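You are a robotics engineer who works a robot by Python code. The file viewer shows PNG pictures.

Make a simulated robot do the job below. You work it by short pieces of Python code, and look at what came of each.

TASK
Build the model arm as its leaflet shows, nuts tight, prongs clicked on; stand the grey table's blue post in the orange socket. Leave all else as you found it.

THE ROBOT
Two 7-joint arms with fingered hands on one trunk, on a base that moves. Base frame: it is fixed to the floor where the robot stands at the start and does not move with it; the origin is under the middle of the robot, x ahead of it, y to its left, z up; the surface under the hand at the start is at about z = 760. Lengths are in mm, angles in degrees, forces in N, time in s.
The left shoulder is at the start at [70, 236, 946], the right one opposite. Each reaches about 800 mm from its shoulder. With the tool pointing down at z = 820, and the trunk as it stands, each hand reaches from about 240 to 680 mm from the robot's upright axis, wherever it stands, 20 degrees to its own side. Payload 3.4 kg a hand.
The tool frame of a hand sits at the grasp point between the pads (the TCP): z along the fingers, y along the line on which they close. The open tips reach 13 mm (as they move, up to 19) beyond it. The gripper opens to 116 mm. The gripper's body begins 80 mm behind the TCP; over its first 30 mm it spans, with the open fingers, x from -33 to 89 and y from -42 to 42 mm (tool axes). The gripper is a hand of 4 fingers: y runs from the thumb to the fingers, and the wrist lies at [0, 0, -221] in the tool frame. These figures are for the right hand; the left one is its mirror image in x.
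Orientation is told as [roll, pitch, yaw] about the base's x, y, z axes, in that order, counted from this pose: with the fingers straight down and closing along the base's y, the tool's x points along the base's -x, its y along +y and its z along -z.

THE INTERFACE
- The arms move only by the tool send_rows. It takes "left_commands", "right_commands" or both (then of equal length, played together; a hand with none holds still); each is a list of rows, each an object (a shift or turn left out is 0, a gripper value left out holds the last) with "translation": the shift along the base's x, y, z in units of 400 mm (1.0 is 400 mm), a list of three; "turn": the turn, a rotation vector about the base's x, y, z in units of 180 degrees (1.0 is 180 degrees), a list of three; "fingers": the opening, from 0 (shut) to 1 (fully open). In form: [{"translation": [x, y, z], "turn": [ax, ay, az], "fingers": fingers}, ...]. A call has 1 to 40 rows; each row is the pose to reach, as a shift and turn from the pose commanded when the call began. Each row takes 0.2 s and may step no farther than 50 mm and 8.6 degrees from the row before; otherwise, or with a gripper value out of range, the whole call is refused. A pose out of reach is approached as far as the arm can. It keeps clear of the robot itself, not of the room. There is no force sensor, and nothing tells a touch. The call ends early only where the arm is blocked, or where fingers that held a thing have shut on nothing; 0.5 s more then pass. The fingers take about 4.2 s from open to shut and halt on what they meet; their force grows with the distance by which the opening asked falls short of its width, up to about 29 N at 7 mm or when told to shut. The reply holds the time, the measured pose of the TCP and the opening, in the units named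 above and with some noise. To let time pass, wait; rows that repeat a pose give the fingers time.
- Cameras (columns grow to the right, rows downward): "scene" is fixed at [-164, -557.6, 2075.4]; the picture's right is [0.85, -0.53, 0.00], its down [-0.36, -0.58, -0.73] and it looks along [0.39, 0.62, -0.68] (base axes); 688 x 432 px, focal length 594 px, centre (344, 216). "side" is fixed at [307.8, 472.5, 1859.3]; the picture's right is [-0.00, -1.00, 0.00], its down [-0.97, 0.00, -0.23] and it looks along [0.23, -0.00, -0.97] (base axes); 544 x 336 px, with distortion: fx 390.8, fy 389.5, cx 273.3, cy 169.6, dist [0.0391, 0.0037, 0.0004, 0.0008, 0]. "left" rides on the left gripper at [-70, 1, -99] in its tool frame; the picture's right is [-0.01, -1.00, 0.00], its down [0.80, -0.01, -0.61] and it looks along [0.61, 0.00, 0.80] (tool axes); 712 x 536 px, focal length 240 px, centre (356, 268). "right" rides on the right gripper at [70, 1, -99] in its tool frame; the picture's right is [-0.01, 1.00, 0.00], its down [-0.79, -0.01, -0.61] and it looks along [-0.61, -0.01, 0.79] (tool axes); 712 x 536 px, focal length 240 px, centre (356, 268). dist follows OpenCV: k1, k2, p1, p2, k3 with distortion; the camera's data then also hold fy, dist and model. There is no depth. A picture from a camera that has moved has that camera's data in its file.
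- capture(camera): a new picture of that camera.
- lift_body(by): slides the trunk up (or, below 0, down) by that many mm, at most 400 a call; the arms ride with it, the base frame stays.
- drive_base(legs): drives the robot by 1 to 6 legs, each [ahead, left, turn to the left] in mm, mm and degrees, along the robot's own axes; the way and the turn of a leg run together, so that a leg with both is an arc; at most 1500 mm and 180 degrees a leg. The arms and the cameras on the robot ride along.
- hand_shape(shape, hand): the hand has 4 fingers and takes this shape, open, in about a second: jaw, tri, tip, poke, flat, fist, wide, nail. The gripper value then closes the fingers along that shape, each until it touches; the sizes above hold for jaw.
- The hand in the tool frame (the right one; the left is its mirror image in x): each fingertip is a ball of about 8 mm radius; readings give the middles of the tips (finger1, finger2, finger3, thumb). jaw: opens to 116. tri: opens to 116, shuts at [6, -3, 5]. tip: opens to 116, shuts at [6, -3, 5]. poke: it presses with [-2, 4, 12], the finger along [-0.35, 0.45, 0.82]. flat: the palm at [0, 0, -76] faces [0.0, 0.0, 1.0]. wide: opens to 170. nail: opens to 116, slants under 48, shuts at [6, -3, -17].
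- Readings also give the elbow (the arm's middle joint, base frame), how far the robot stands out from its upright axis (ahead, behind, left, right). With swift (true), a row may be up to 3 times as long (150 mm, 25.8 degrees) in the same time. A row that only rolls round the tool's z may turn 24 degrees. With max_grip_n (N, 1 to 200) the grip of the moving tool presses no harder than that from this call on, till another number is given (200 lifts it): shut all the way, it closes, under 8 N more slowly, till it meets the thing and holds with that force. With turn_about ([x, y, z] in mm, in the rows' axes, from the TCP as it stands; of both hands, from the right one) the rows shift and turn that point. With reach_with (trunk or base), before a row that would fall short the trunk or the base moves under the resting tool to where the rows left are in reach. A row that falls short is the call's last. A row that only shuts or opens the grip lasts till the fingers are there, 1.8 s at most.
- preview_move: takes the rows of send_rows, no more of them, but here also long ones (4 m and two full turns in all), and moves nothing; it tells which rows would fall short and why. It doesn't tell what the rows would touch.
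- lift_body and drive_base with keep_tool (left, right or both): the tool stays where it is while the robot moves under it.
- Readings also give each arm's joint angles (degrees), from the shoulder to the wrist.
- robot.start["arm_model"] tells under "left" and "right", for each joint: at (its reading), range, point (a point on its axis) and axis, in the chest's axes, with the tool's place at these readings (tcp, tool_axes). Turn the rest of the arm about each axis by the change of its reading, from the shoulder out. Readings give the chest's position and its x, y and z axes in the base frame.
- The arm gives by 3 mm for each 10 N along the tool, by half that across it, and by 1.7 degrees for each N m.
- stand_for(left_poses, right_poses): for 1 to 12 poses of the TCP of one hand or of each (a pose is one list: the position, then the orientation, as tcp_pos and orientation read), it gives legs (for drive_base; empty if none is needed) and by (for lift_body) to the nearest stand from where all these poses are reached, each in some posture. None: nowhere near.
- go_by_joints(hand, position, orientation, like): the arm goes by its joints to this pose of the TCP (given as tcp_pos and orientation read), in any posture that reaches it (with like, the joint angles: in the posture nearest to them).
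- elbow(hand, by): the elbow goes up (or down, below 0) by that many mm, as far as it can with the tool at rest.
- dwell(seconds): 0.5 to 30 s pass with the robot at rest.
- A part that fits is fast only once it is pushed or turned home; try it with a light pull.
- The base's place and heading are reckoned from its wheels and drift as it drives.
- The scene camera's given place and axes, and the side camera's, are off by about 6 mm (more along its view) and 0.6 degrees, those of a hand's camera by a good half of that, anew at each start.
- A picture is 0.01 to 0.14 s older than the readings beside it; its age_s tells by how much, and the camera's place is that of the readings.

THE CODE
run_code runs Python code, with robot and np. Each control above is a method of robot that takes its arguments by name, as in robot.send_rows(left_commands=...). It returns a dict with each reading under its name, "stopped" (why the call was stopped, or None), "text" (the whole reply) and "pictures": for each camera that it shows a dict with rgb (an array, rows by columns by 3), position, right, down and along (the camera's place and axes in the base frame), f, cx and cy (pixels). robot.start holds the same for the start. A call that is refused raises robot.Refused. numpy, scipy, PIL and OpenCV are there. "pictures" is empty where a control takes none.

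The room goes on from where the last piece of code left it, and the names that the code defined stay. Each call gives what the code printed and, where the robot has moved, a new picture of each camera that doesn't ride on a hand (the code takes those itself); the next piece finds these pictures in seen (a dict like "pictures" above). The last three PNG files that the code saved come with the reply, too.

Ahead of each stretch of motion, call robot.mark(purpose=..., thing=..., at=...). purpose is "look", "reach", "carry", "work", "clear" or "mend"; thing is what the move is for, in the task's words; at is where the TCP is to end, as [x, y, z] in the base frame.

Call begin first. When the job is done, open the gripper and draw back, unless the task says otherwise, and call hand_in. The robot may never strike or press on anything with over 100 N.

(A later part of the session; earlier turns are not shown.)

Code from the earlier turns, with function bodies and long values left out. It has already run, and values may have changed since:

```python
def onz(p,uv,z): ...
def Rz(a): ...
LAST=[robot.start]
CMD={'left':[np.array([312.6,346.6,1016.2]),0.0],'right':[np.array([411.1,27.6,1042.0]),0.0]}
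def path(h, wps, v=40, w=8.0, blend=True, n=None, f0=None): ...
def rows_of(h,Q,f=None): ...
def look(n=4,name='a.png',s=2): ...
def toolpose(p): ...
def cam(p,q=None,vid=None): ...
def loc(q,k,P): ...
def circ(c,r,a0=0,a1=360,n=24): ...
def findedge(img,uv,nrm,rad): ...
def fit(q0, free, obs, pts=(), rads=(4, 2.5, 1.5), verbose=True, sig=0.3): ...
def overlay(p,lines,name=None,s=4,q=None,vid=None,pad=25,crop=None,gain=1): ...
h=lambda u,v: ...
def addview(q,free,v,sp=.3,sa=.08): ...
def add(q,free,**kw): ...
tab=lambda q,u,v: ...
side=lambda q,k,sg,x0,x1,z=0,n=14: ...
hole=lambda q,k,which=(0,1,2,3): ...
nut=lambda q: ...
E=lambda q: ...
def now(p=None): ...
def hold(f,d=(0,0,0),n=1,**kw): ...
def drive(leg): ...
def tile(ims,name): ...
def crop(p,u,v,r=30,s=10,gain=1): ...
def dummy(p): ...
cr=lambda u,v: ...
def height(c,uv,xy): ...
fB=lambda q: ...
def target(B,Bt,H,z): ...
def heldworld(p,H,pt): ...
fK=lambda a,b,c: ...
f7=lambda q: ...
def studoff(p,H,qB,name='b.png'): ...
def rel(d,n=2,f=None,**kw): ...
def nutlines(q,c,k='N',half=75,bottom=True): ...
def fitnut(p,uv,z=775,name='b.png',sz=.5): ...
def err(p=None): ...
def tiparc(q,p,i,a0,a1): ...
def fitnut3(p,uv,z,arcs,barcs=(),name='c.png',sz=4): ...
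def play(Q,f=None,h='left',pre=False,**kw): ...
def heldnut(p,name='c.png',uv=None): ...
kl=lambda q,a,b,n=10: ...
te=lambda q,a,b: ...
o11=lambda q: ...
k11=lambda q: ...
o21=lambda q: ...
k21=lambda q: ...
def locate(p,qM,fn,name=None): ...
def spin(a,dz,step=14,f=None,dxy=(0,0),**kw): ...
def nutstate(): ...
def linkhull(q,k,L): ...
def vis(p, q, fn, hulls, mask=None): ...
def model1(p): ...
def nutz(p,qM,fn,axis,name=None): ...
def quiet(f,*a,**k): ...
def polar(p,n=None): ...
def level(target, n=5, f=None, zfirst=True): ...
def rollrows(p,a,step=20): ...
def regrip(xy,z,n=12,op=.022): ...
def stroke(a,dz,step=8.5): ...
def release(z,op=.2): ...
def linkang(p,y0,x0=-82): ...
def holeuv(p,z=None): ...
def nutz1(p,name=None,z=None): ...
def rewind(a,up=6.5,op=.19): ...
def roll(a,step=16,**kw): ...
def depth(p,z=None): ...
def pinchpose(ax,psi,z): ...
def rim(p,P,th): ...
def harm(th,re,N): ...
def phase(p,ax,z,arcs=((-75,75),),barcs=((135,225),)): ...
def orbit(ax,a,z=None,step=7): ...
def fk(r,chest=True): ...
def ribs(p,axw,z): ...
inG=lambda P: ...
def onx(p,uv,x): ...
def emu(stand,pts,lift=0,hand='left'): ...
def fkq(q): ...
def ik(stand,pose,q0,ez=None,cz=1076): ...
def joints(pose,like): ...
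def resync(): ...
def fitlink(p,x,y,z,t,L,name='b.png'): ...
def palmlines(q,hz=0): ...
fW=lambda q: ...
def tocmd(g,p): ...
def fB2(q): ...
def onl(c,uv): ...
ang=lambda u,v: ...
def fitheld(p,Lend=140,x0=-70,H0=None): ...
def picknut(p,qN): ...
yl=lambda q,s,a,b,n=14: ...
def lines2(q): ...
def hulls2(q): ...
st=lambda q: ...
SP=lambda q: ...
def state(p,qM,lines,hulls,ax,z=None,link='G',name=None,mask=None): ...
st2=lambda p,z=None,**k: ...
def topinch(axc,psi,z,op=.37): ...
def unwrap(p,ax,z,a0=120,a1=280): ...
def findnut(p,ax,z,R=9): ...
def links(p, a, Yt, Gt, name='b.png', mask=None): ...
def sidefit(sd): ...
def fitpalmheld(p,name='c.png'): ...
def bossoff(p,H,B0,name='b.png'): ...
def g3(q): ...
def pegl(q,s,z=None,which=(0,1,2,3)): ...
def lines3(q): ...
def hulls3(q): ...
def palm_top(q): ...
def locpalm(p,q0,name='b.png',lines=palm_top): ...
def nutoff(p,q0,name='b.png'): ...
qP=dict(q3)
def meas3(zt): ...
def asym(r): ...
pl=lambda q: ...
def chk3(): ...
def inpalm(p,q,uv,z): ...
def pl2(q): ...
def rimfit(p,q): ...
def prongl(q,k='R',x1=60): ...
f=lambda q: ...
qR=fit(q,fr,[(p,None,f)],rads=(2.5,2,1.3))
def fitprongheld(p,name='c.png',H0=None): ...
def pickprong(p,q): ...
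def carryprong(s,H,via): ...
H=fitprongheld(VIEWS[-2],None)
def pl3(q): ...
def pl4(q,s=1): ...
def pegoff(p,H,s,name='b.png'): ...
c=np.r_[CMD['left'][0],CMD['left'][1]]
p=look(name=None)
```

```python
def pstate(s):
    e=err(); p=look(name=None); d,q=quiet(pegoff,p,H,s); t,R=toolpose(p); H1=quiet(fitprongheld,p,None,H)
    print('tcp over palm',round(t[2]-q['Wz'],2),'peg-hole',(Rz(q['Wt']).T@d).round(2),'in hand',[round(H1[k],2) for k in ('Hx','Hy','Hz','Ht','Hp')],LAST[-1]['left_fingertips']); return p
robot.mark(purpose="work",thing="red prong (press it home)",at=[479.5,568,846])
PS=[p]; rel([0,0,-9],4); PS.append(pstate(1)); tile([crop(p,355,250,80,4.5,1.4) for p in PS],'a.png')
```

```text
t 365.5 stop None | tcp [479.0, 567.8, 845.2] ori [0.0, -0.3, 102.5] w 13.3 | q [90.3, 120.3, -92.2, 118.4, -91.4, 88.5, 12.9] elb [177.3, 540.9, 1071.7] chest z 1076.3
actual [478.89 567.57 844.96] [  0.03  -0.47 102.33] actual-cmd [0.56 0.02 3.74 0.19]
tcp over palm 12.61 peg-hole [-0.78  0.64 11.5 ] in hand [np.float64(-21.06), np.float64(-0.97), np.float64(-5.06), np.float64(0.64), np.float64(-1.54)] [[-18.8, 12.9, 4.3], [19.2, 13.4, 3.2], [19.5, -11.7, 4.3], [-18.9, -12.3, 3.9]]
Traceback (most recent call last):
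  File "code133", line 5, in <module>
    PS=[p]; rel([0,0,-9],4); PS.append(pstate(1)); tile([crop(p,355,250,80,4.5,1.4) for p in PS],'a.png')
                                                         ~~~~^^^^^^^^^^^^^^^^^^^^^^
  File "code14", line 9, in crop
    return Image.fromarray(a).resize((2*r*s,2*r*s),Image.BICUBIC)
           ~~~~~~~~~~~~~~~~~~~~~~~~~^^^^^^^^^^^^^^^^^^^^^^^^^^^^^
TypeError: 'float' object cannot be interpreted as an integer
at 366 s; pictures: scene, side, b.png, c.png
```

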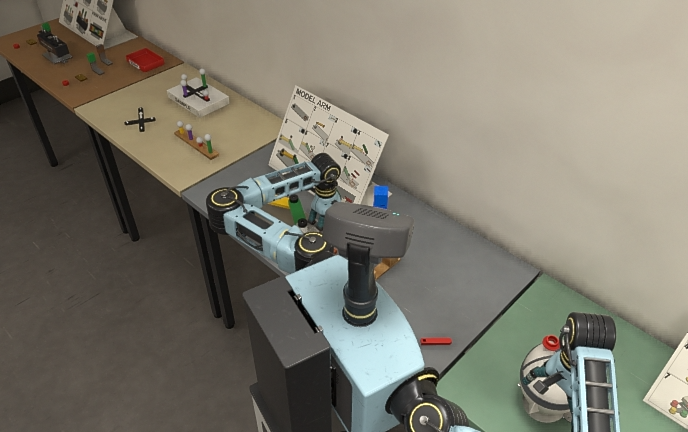

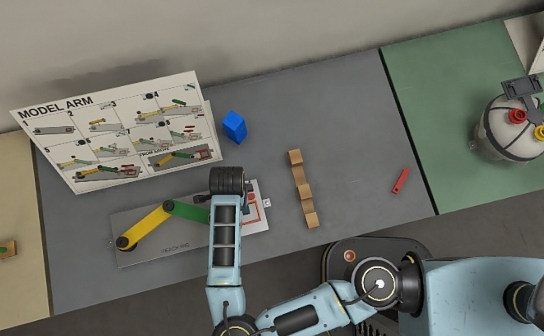

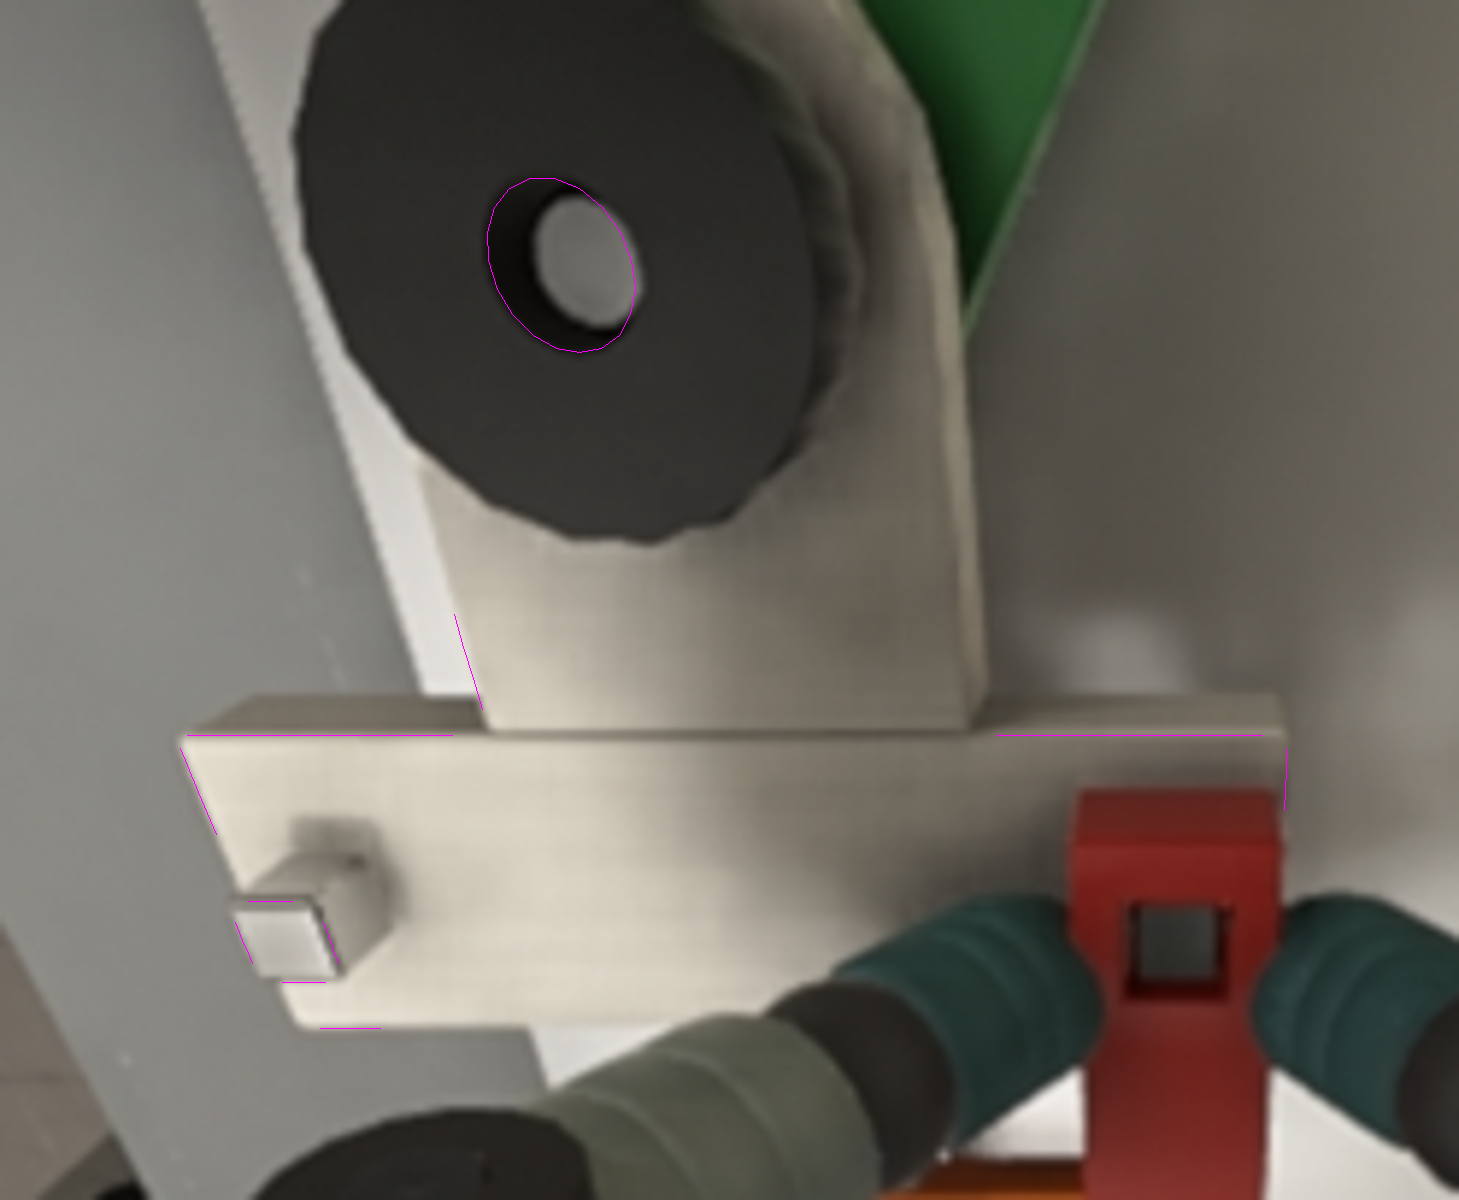

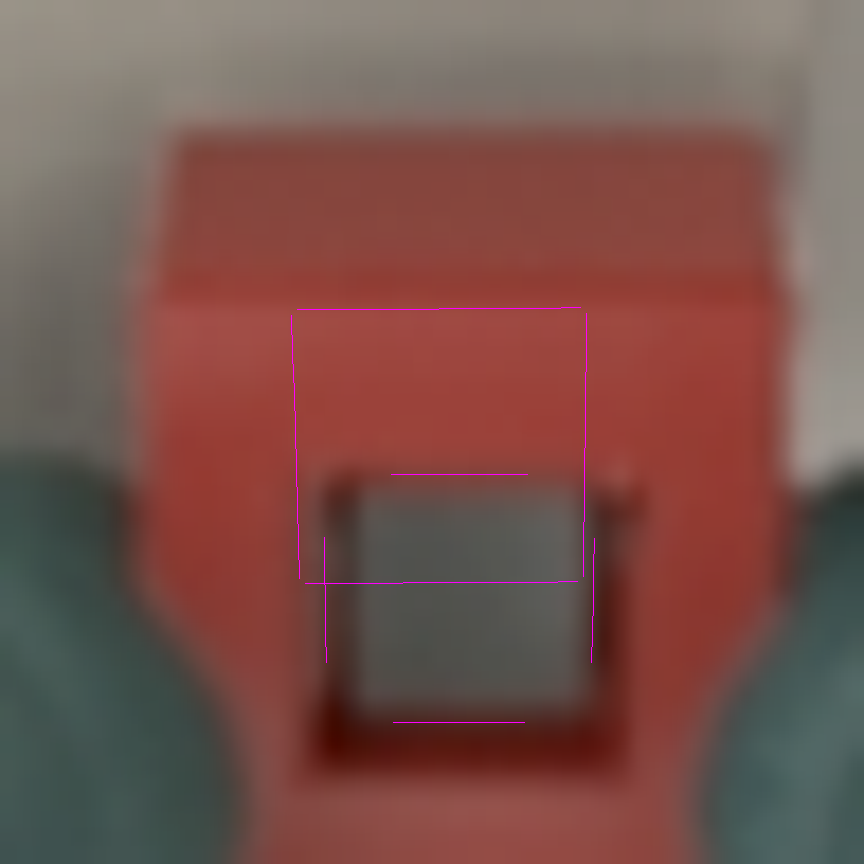

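```python
rel([0,0,-3.5],2); PS.append(pstate(1))
robot.mark(purpose="work",thing="red prong (light pull to check the click)",at=[479.5,568,847])
c=np.r_[CMD['left'][0],CMD['left'][1]]; rel([0,0,848.4-c[2]],4); PS.append(pstate(1))
tile([crop(p,356,205,36,5,1.5) for p in PS],'a.png')
```

```text
t 366.2 stop None | tcp [478.9, 567.8, 844.9] ori [0.0, -0.4, 102.5] w 13.2 | q [90.1, 120.1, -92.3, 118.3, -91.5, 88.3, 13.0] elb [176.6, 544.9, 1076.7] chest z 1076.2
actual [479.26 567.71 845.04] [ -0.11  -0.59 102.46] actual-cmd [0.93 0.16 7.32 0.32]
tcp over palm 12.78 peg-hole [-1.11  0.77 11.29] in hand [np.float64(-22.2), np.float64(-0.78), np.float64(-3.45), np.float64(0.56), np.float64(-1.19)] [[-19.4, 13.8, 3.6], [19.2, 13.4, 3.2], [18.7, -13.7, 3.7], [-18.9, -12.3, 3.9]]
t 367.3 stop None | tcp [479.7, 568.7, 845.2] ori [0.2, -0.2, 102.3] w 13.1 | q [92.3, 120.2, -93.3, 118.4, -91.8, 89.7, 12.9] elb [176.9, 543.4, 1070.7] chest z 1078.0
actual [479.78 568.43 845.21] [  0.32  -0.15 102.3 ] actual-cmd [ 1.46  0.88 -3.19  0.17]
tcp over palm 12.85 peg-hole [-0.73  0.5  11.37] in hand [np.float64(-21.0), np.float64(-1.33), np.float64(-5.53), np.float64(0.88), np.float64(-1.58)] [[-19.0, 13.8, 3.6], [18.3, 13.1, 4.0], [19.2, -11.9, 3.7], [-18.9, -12.3, 3.9]]
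at 367 s; pictures: scene, side, b.png, c.png, a.png
```

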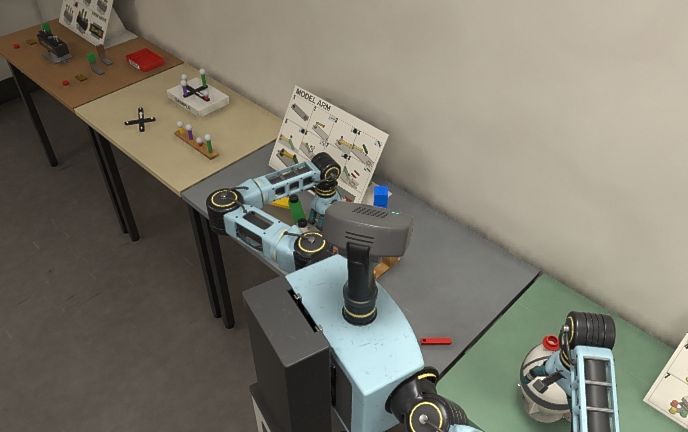

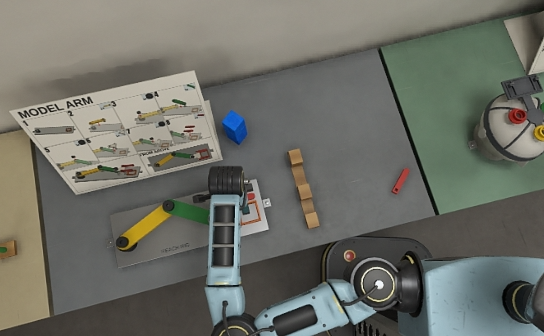

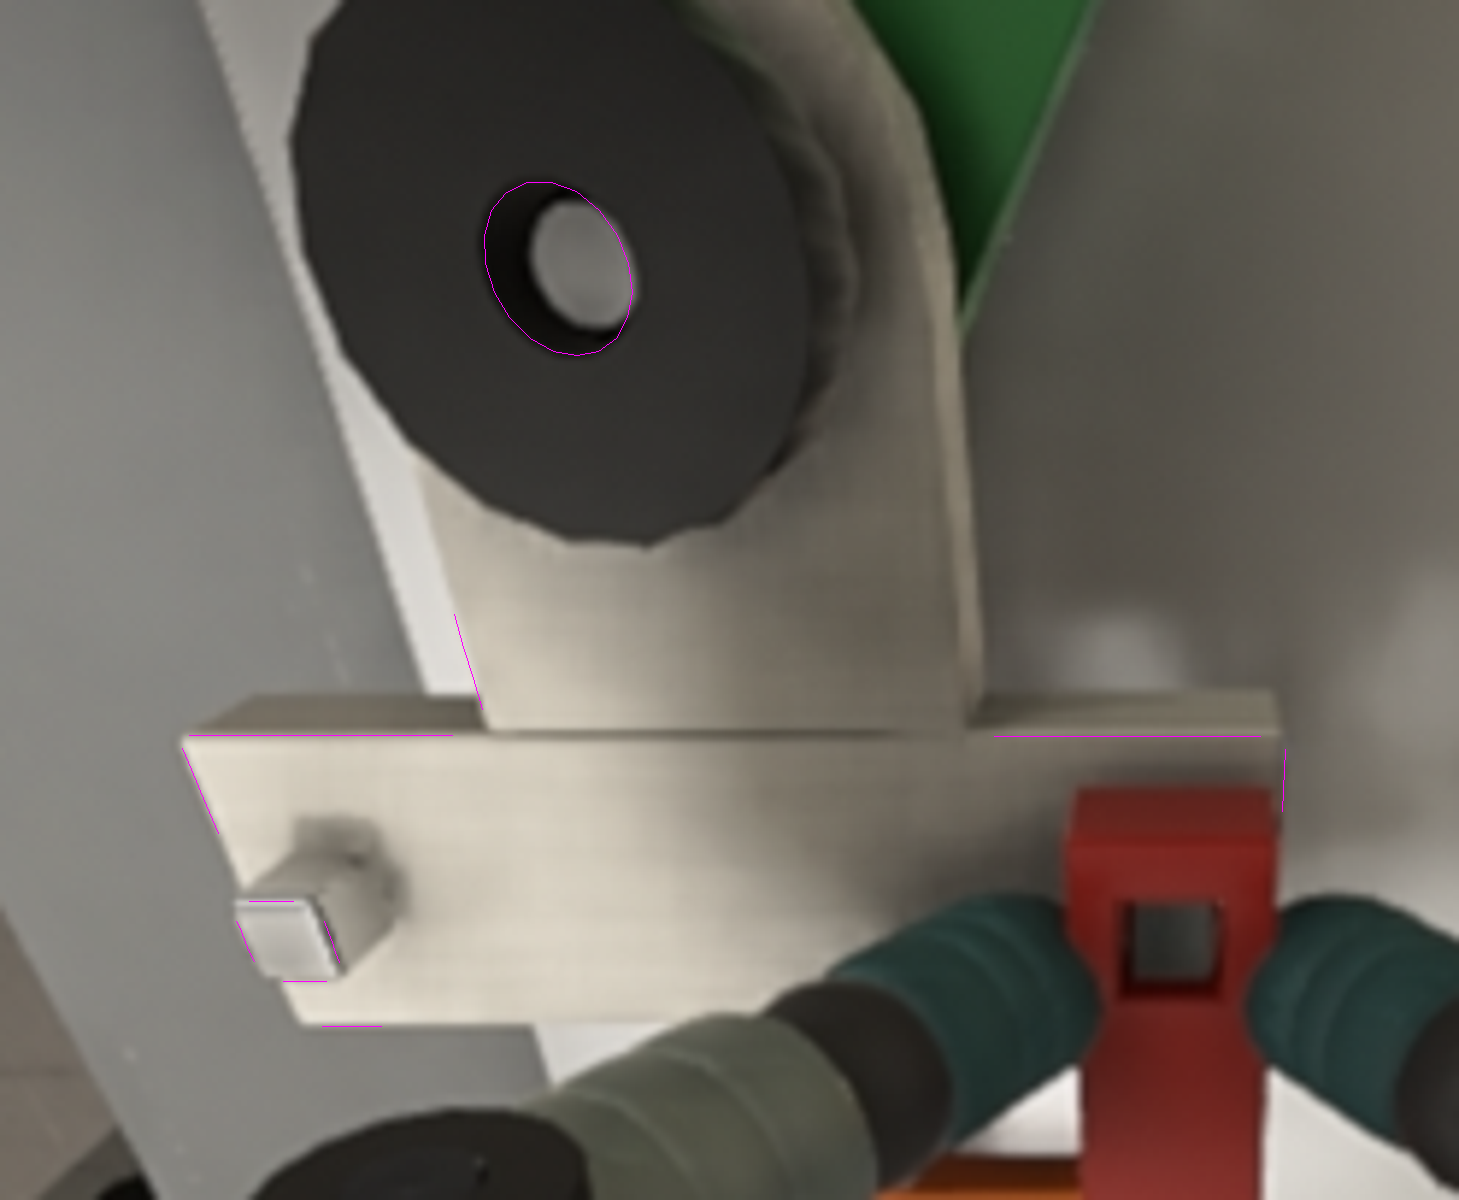

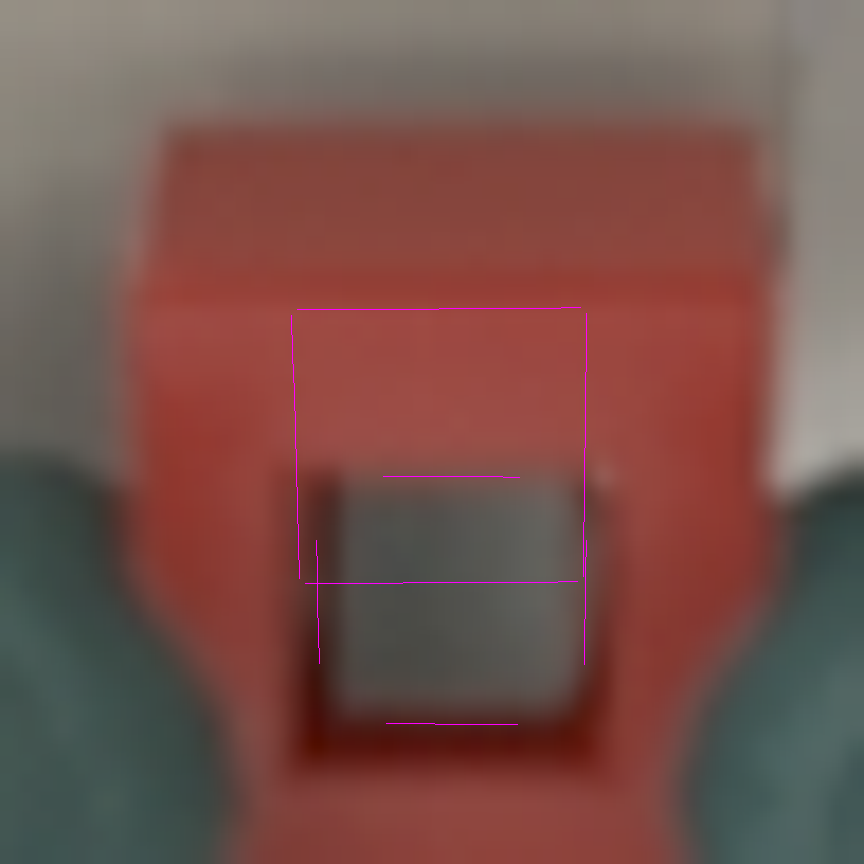

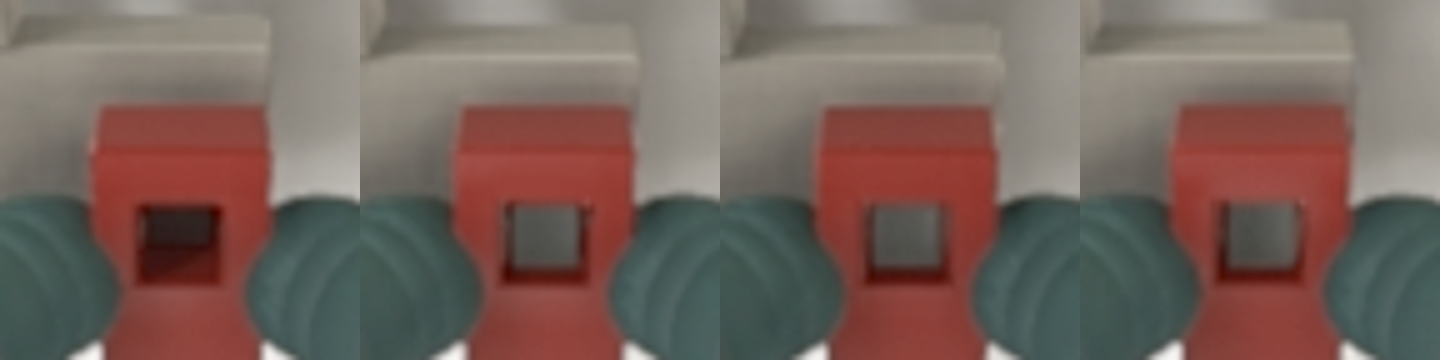

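```python
robot.mark(purpose="clear",thing="red prong",at=[479.5,568,847])
r=hold(.3,d=(0,0,-1.0)); p=look(); pQ1=p
c=np.r_[CMD['left'][0],CMD['left'][1]]; T=np.array([531,110.]); y=147.5
for via in ([560,350],[620,330],[680,300]):
    Q=path('left',[[c[0],c[1],900,c[3]],[via[0],via[1],900,125],[T[0],T[1],860,y],[T[0],T[1],800,y]])
    print(via,len(Q),robot.preview_move(left_commands=rows_of('left',np.r_[Q,[[T[0],T[1],773,y]]],None))['text'])
```

```text
t 368.1 stop None | tcp [478.8, 569.5, 847.0] ori [0.1, -0.3, 102.3] w 23.7 | q [92.3, 120.3, -93.1, 118.4, -91.8, 89.7, 12.8] elb [175.5, 543.5, 1069.3] chest z 1078.3
[560, 350] 16 every row is in reach
left fingertips at the last pose, as now bent (base frame): [[504.0, 103.0, 768.0], [536.0, 83.0, 768.0], [559.0, 119.0, 768.0], [528.0, 140.0, 768.0]]
[620, 330] 17 every row is in reach
left fingertips at the last pose, as now bent (base frame): [[504.0, 103.0, 768.0], [536.0, 83.0, 768.0], [559.0, 119.0, 768.0], [528.0, 140.0, 768.0]]
[680, 300] 18 every row is in reach
left fingertips at the last pose, as now bent (base frame): [[504.0, 103.0, 768.0], [536.0, 83.0, 768.0], [559.0, 119.0, 768.0], [528.0, 140.0, 768.0]]
at 368 s; pictures: scene, side, a.png
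```

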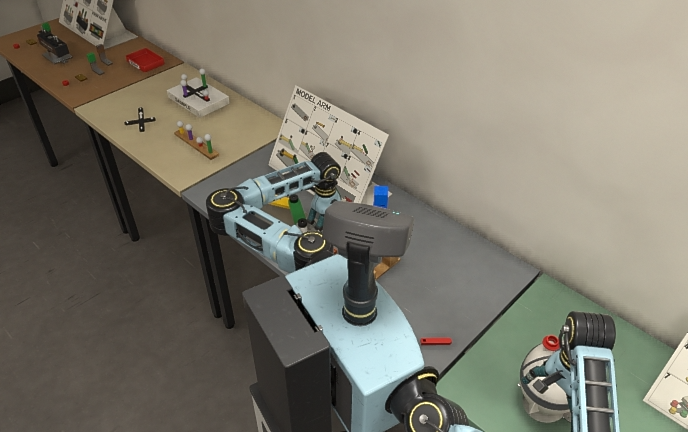

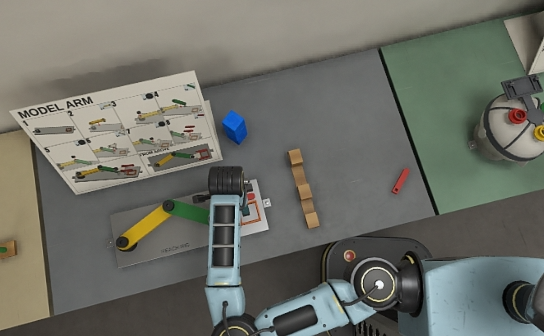

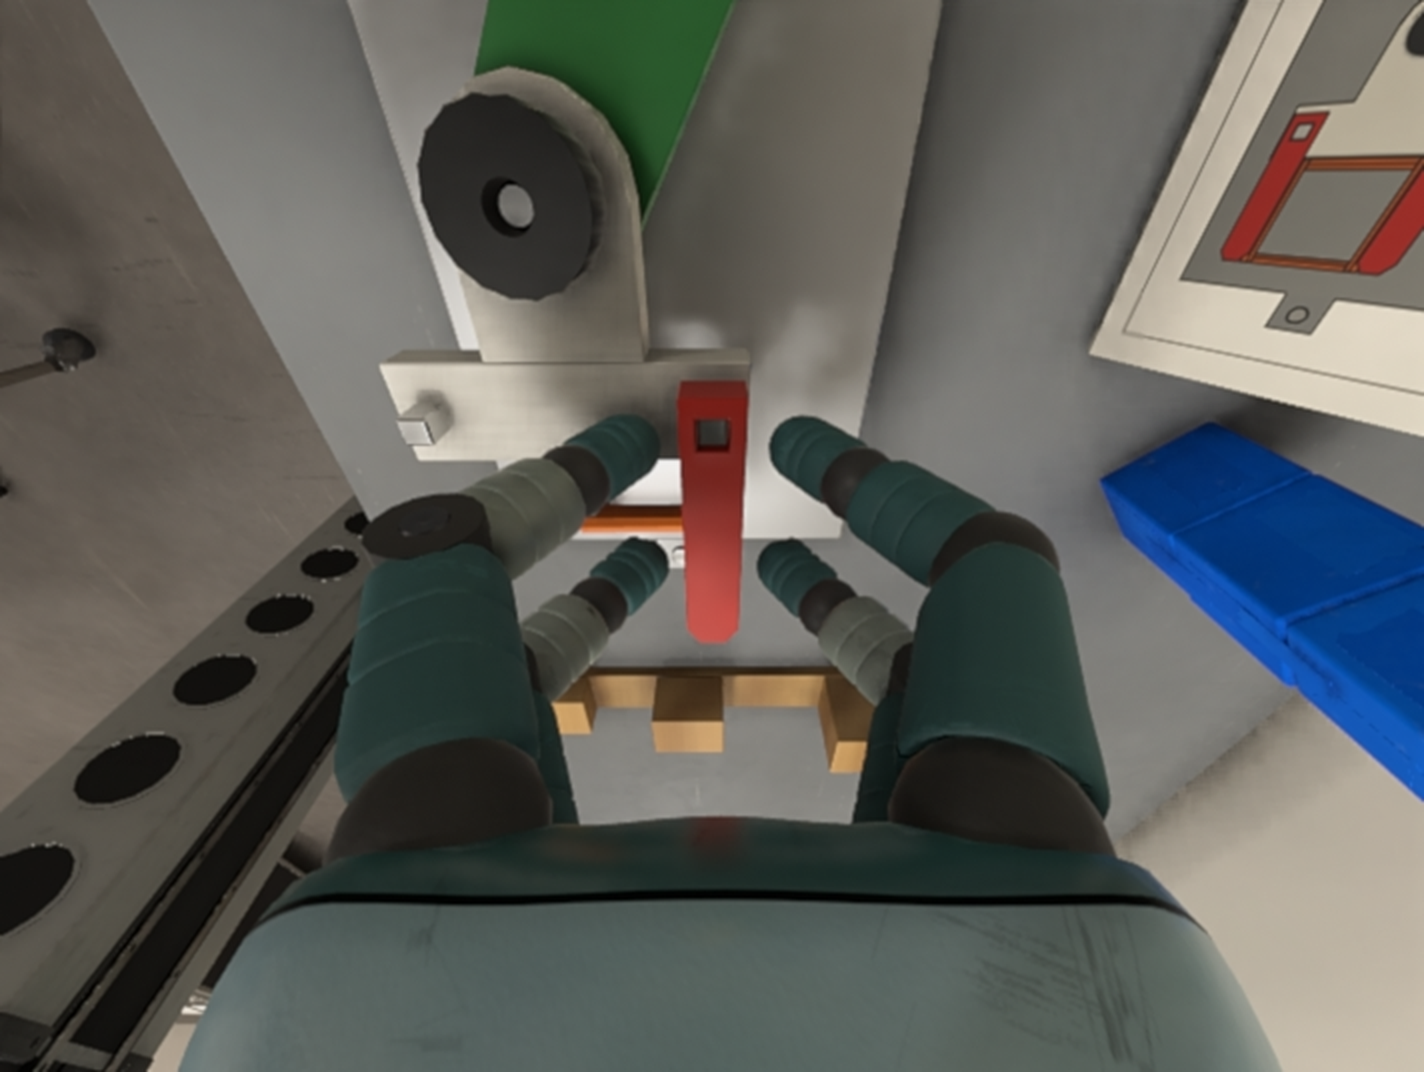

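```python
Q=path('left',[[c[0],c[1],900,c[3]],[570,345,900,125],[T[0],T[1],860,y],[T[0],T[1],800,y]])
robot.mark(purpose="reach",thing="red prong (near one)",at=[532,111,775])
play(Q,f=.32,pre=True); e=err(); p=look(); pR1=p
```

```text
t 372.9 stop None | tcp [534.6, 108.3, 797.8] ori [0.0, 0.0, 147.4] w 38.1 | q [83.2, 35.9, -94.8, 125.9, -99.7, 86.1, 150.3] elb [518.5, 413.3, 1044.5] chest z 1076.2
actual [535.38 108.34 798.91] [ -0.07   0.01 147.46] actual-cmd [ 4.38 -1.66 -1.09 -0.04]
at 373 s; pictures: scene, side, a.png
```

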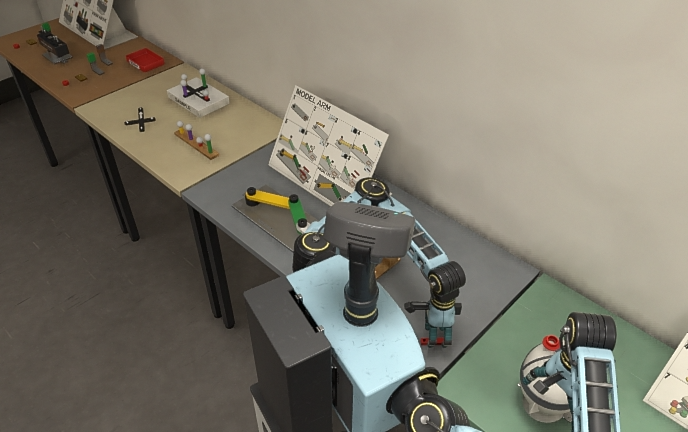

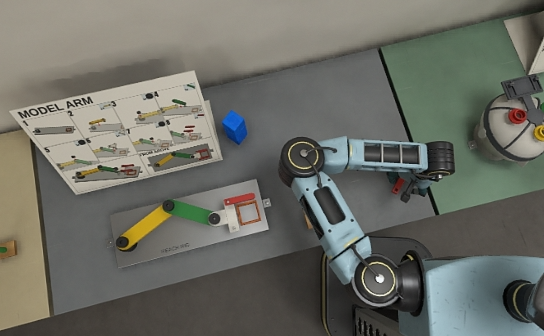

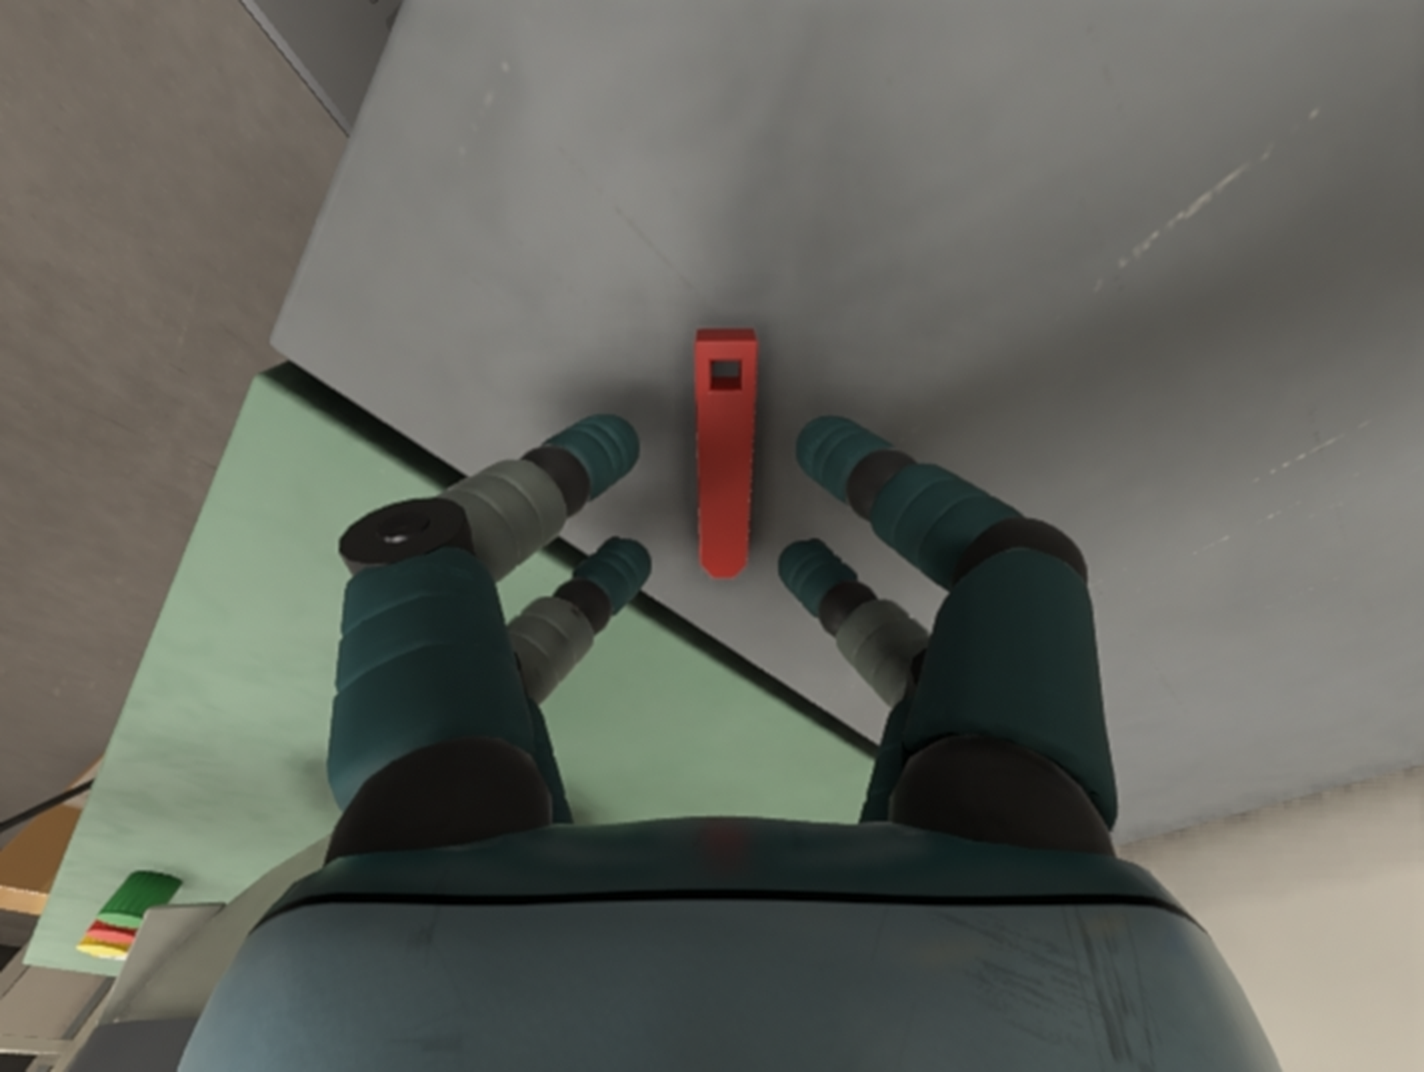

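```python
P=onz(cam(p),h(726,375),770.8); q=dict(qR,Rx=P[0],Ry=P[1],Rt=-32); q=fit(q,dict(Rx=3,Ry=3,Rz=2,Rt=2),[(p,None,prongl)],rads=(3,2,1.3)); qR1=q
assert abs(q['Rz']-770.8)<2
p=pickprong(pR1,qR1); print(LAST[-1]['left_fingertips'])
q=fit(dict(qR1),dict(Rx=3,Ry=3,Rz=2,Rt=2),[(p,None,prongl)],rads=(4,2.5,1.3)); overlay(p,prongl(q),'b.png',s=7,pad=10); t,R=toolpose(p); print(R.T@(np.array([q['Rx'],q['Ry'],q['Rz']])-t))
tile([crop(p,357,250,80,6,1.3)],'a.png')
```

```text
Rx=514.31(0.07) Ry=125.04(0.05) Rz=770.99(0.20) Rt=-31.60(0.08)
med px [0.14]
[534.75386492 112.45918345 775.2        148.39647578] [529.5873877  114.07411768 776.29342638 148.43804054]
t 374.2 stop None | tcp [530.8, 114.2, 775.8] ori [0.0, -0.3, 148.2] w 28.8 | q [82.2, 36.7, -98.4, 126.0, -102.8, 83.3, 151.2] elb [516.0, 416.9, 1039.1] chest z 1075.8
actual [531.21 114.87 776.15] [ -0.11  -0.33 148.12] actual-cmd [ 1.62  0.79 -0.15 -0.32]
[[-19.1, 21.2, 3.7], [19.1, 21.6, 4.7], [19.5, -21.8, 4.2], [-18.9, -21.8, 4.9]]
Rx=513.48(0.07) Ry=126.54(0.05) Rz=770.73(0.16) Rt=-31.82(0.08)
med px [0.22]
[-21.18432601   0.25363917   5.89082415]
at 374 s; pictures: scene, side, b.png, a.png
```

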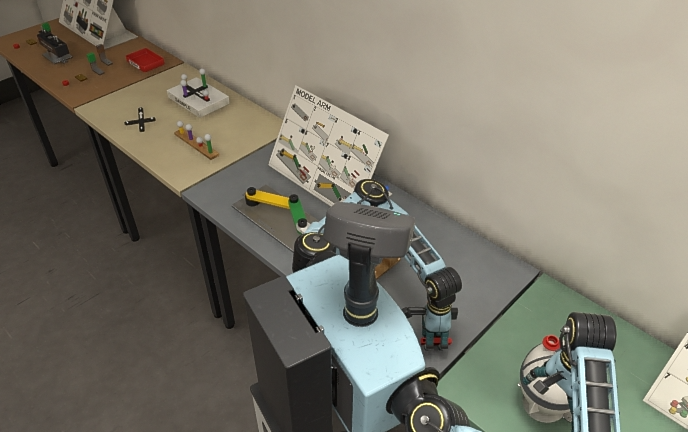

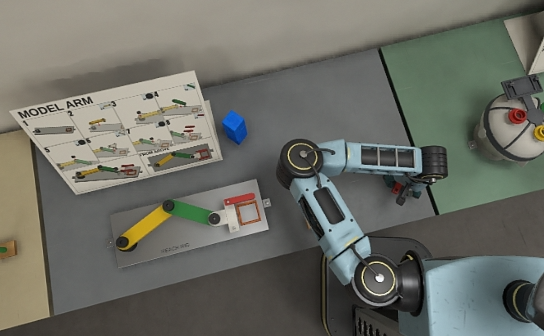

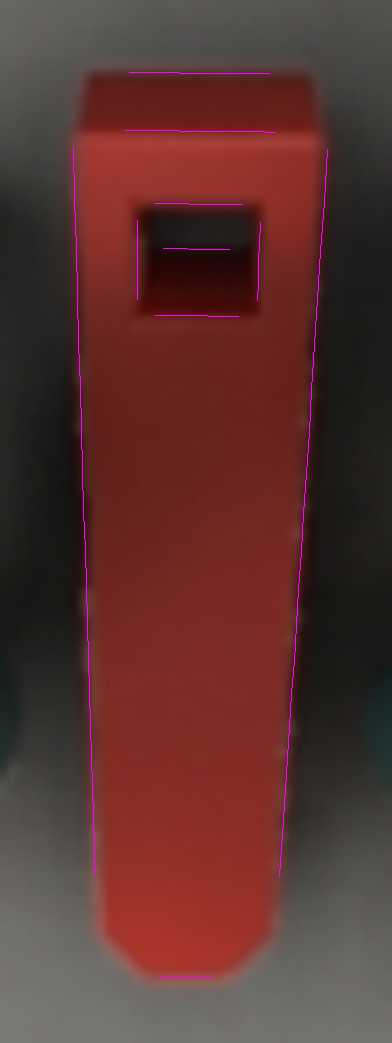

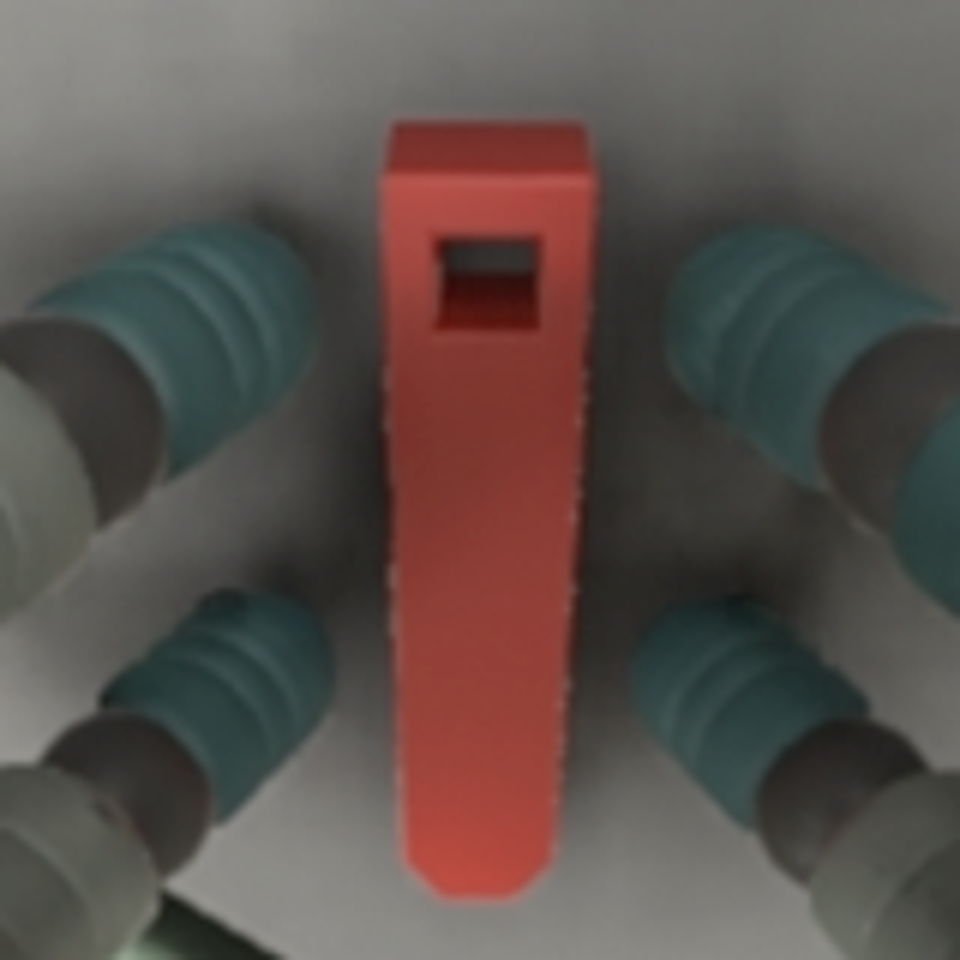

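```python
c=np.r_[CMD['left'][0],CMD['left'][1]]+[.9,-.5,-2.8,0]
r=play([c,c],f=[.22,.03],max_grip_n=20); print(r['left_fingertips']); e=err(); p=look(name=None); H=fitprongheld(p); H['th']=H['rh']; pH2=p; tile([crop(p,357,250,80,6,1.3)],'a.png')
```

```text
t 375.6 stop None | tcp [533.6, 114.3, 773.2] ori [-0.1, -0.2, 148.2] w 11.8 | q [82.0, 36.5, -98.5, 125.6, -103.1, 83.1, 151.0] elb [516.1, 414.4, 1040.5] chest z 1075.8
[[-19.4, 12.6, 3.7], [19.0, 12.8, 4.5], [19.1, -12.8, 4.9], [-18.7, -13.1, 4.4]]
actual [532.95 114.05 773.26] [ -0.07  -0.15 148.2 ] actual-cmd [ 2.47  0.47 -0.23 -0.24]
Hx=-21.79(0.13) Hy=0.05(0.03) Hz=-4.40(0.30) Ht=-0.34(0.06) Hp=-0.28(0.17)
med px [0.22]
at 376 s; pictures: scene, side, c.png, a.png
```

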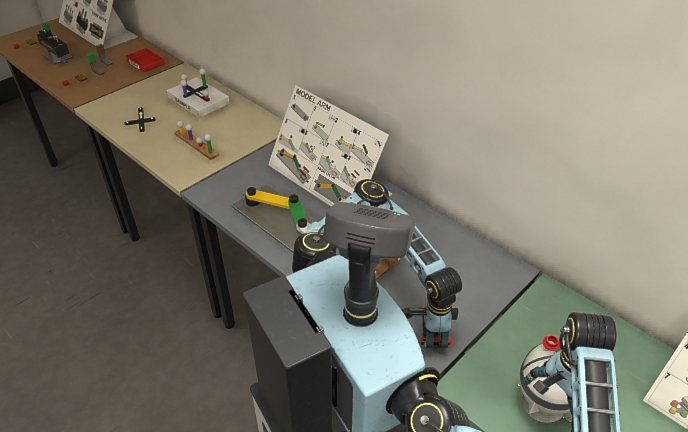

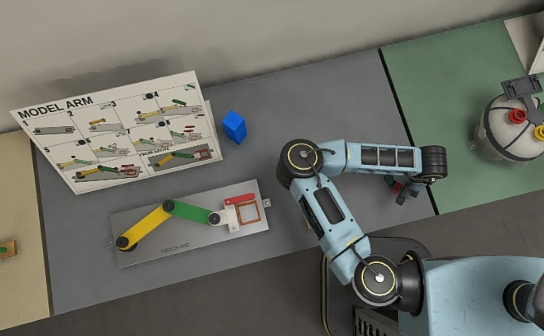

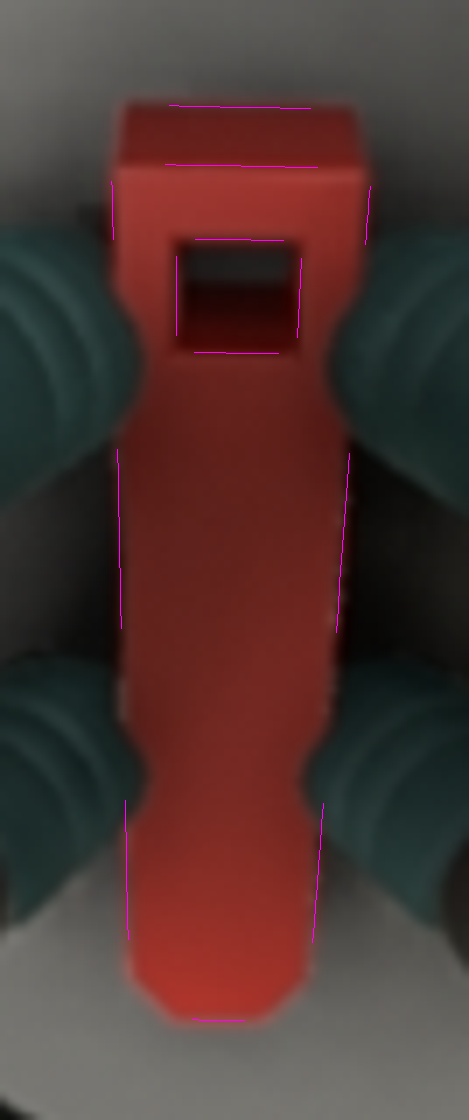

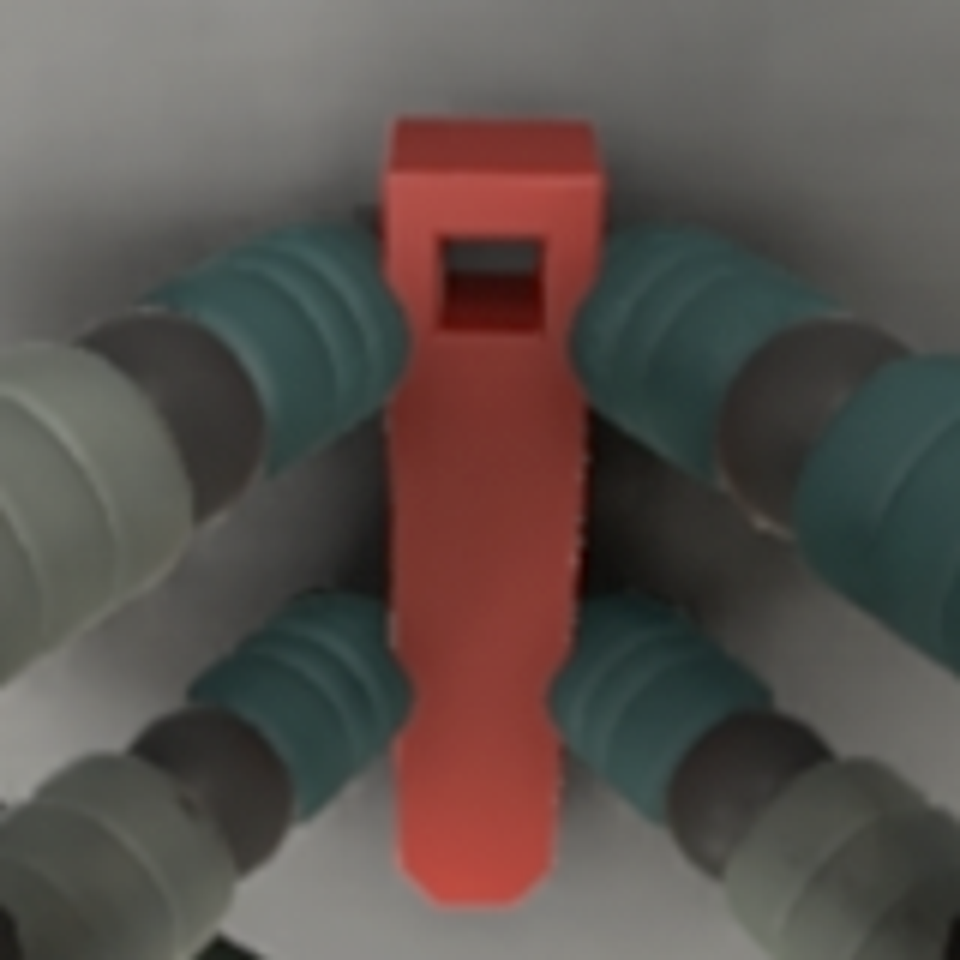

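```python
H.update(Hx=-22.75,Hz=-2.5); qP.update(Wx=428.9,Wy=624.8,Wz=832.8,Wt=-76.85)
c=np.r_[CMD['left'][0],CMD['left'][1]]; PG=loc(qP,'W',[44,-35.1,10]); g=target(PG,-76.8,H,PG[2]+5.5+13.3); robot.mark(purpose="carry",thing="red prong",at=[float(g[0]),float(g[1]),846]); g[:2]-=[1.5,.8]
Q=path('left',[[c[0],c[1],880,c[3]],[570,345,900,125],[g[0],g[1],895,g[3]],g],v=38); Q=np.r_[[c+[0,0,2,0],c+[0,0,7,0]],Q]
print(np.linalg.norm(Q[:,:2]-[280,285],axis=1).min())
r=play(Q,pre=True); print(r['left_fingertips']); e=err(); p=look(); d,q=pegoff(p,H,-1)
```

```text
265.2607844453346
t 380.6 stop None | tcp [409.5, 554.5, 861.6] ori [-0.1, -0.1, 103.5] w 12.5 | q [93.2, 136.4, -89.5, 129.8, -90.1, 93.4, 9.3] elb [107.6, 502.1, 1063.6] chest z 1073.7
[[-19.4, 12.6, 3.7], [19.0, 12.8, 4.5], [19.1, -12.8, 4.9], [-18.7, -13.1, 4.4]]
actual [410.02 554.11 861.94] [ -0.12  -0.02 103.37] actual-cmd [ 1.51  3.07  0.34 -0.17]
Wx=429.89(0.07) Wy=624.79(0.04) Wz=833.25(0.17) Wt=-76.94(0.09)
med px [0.33]
peg top - hole bottom [ 0.27 -1.82 -5.73] in palm axes [ 1.84 -0.15 -5.73] angle -0.02
at 381 s; pictures: scene, side, a.png, b.png, c.png
```

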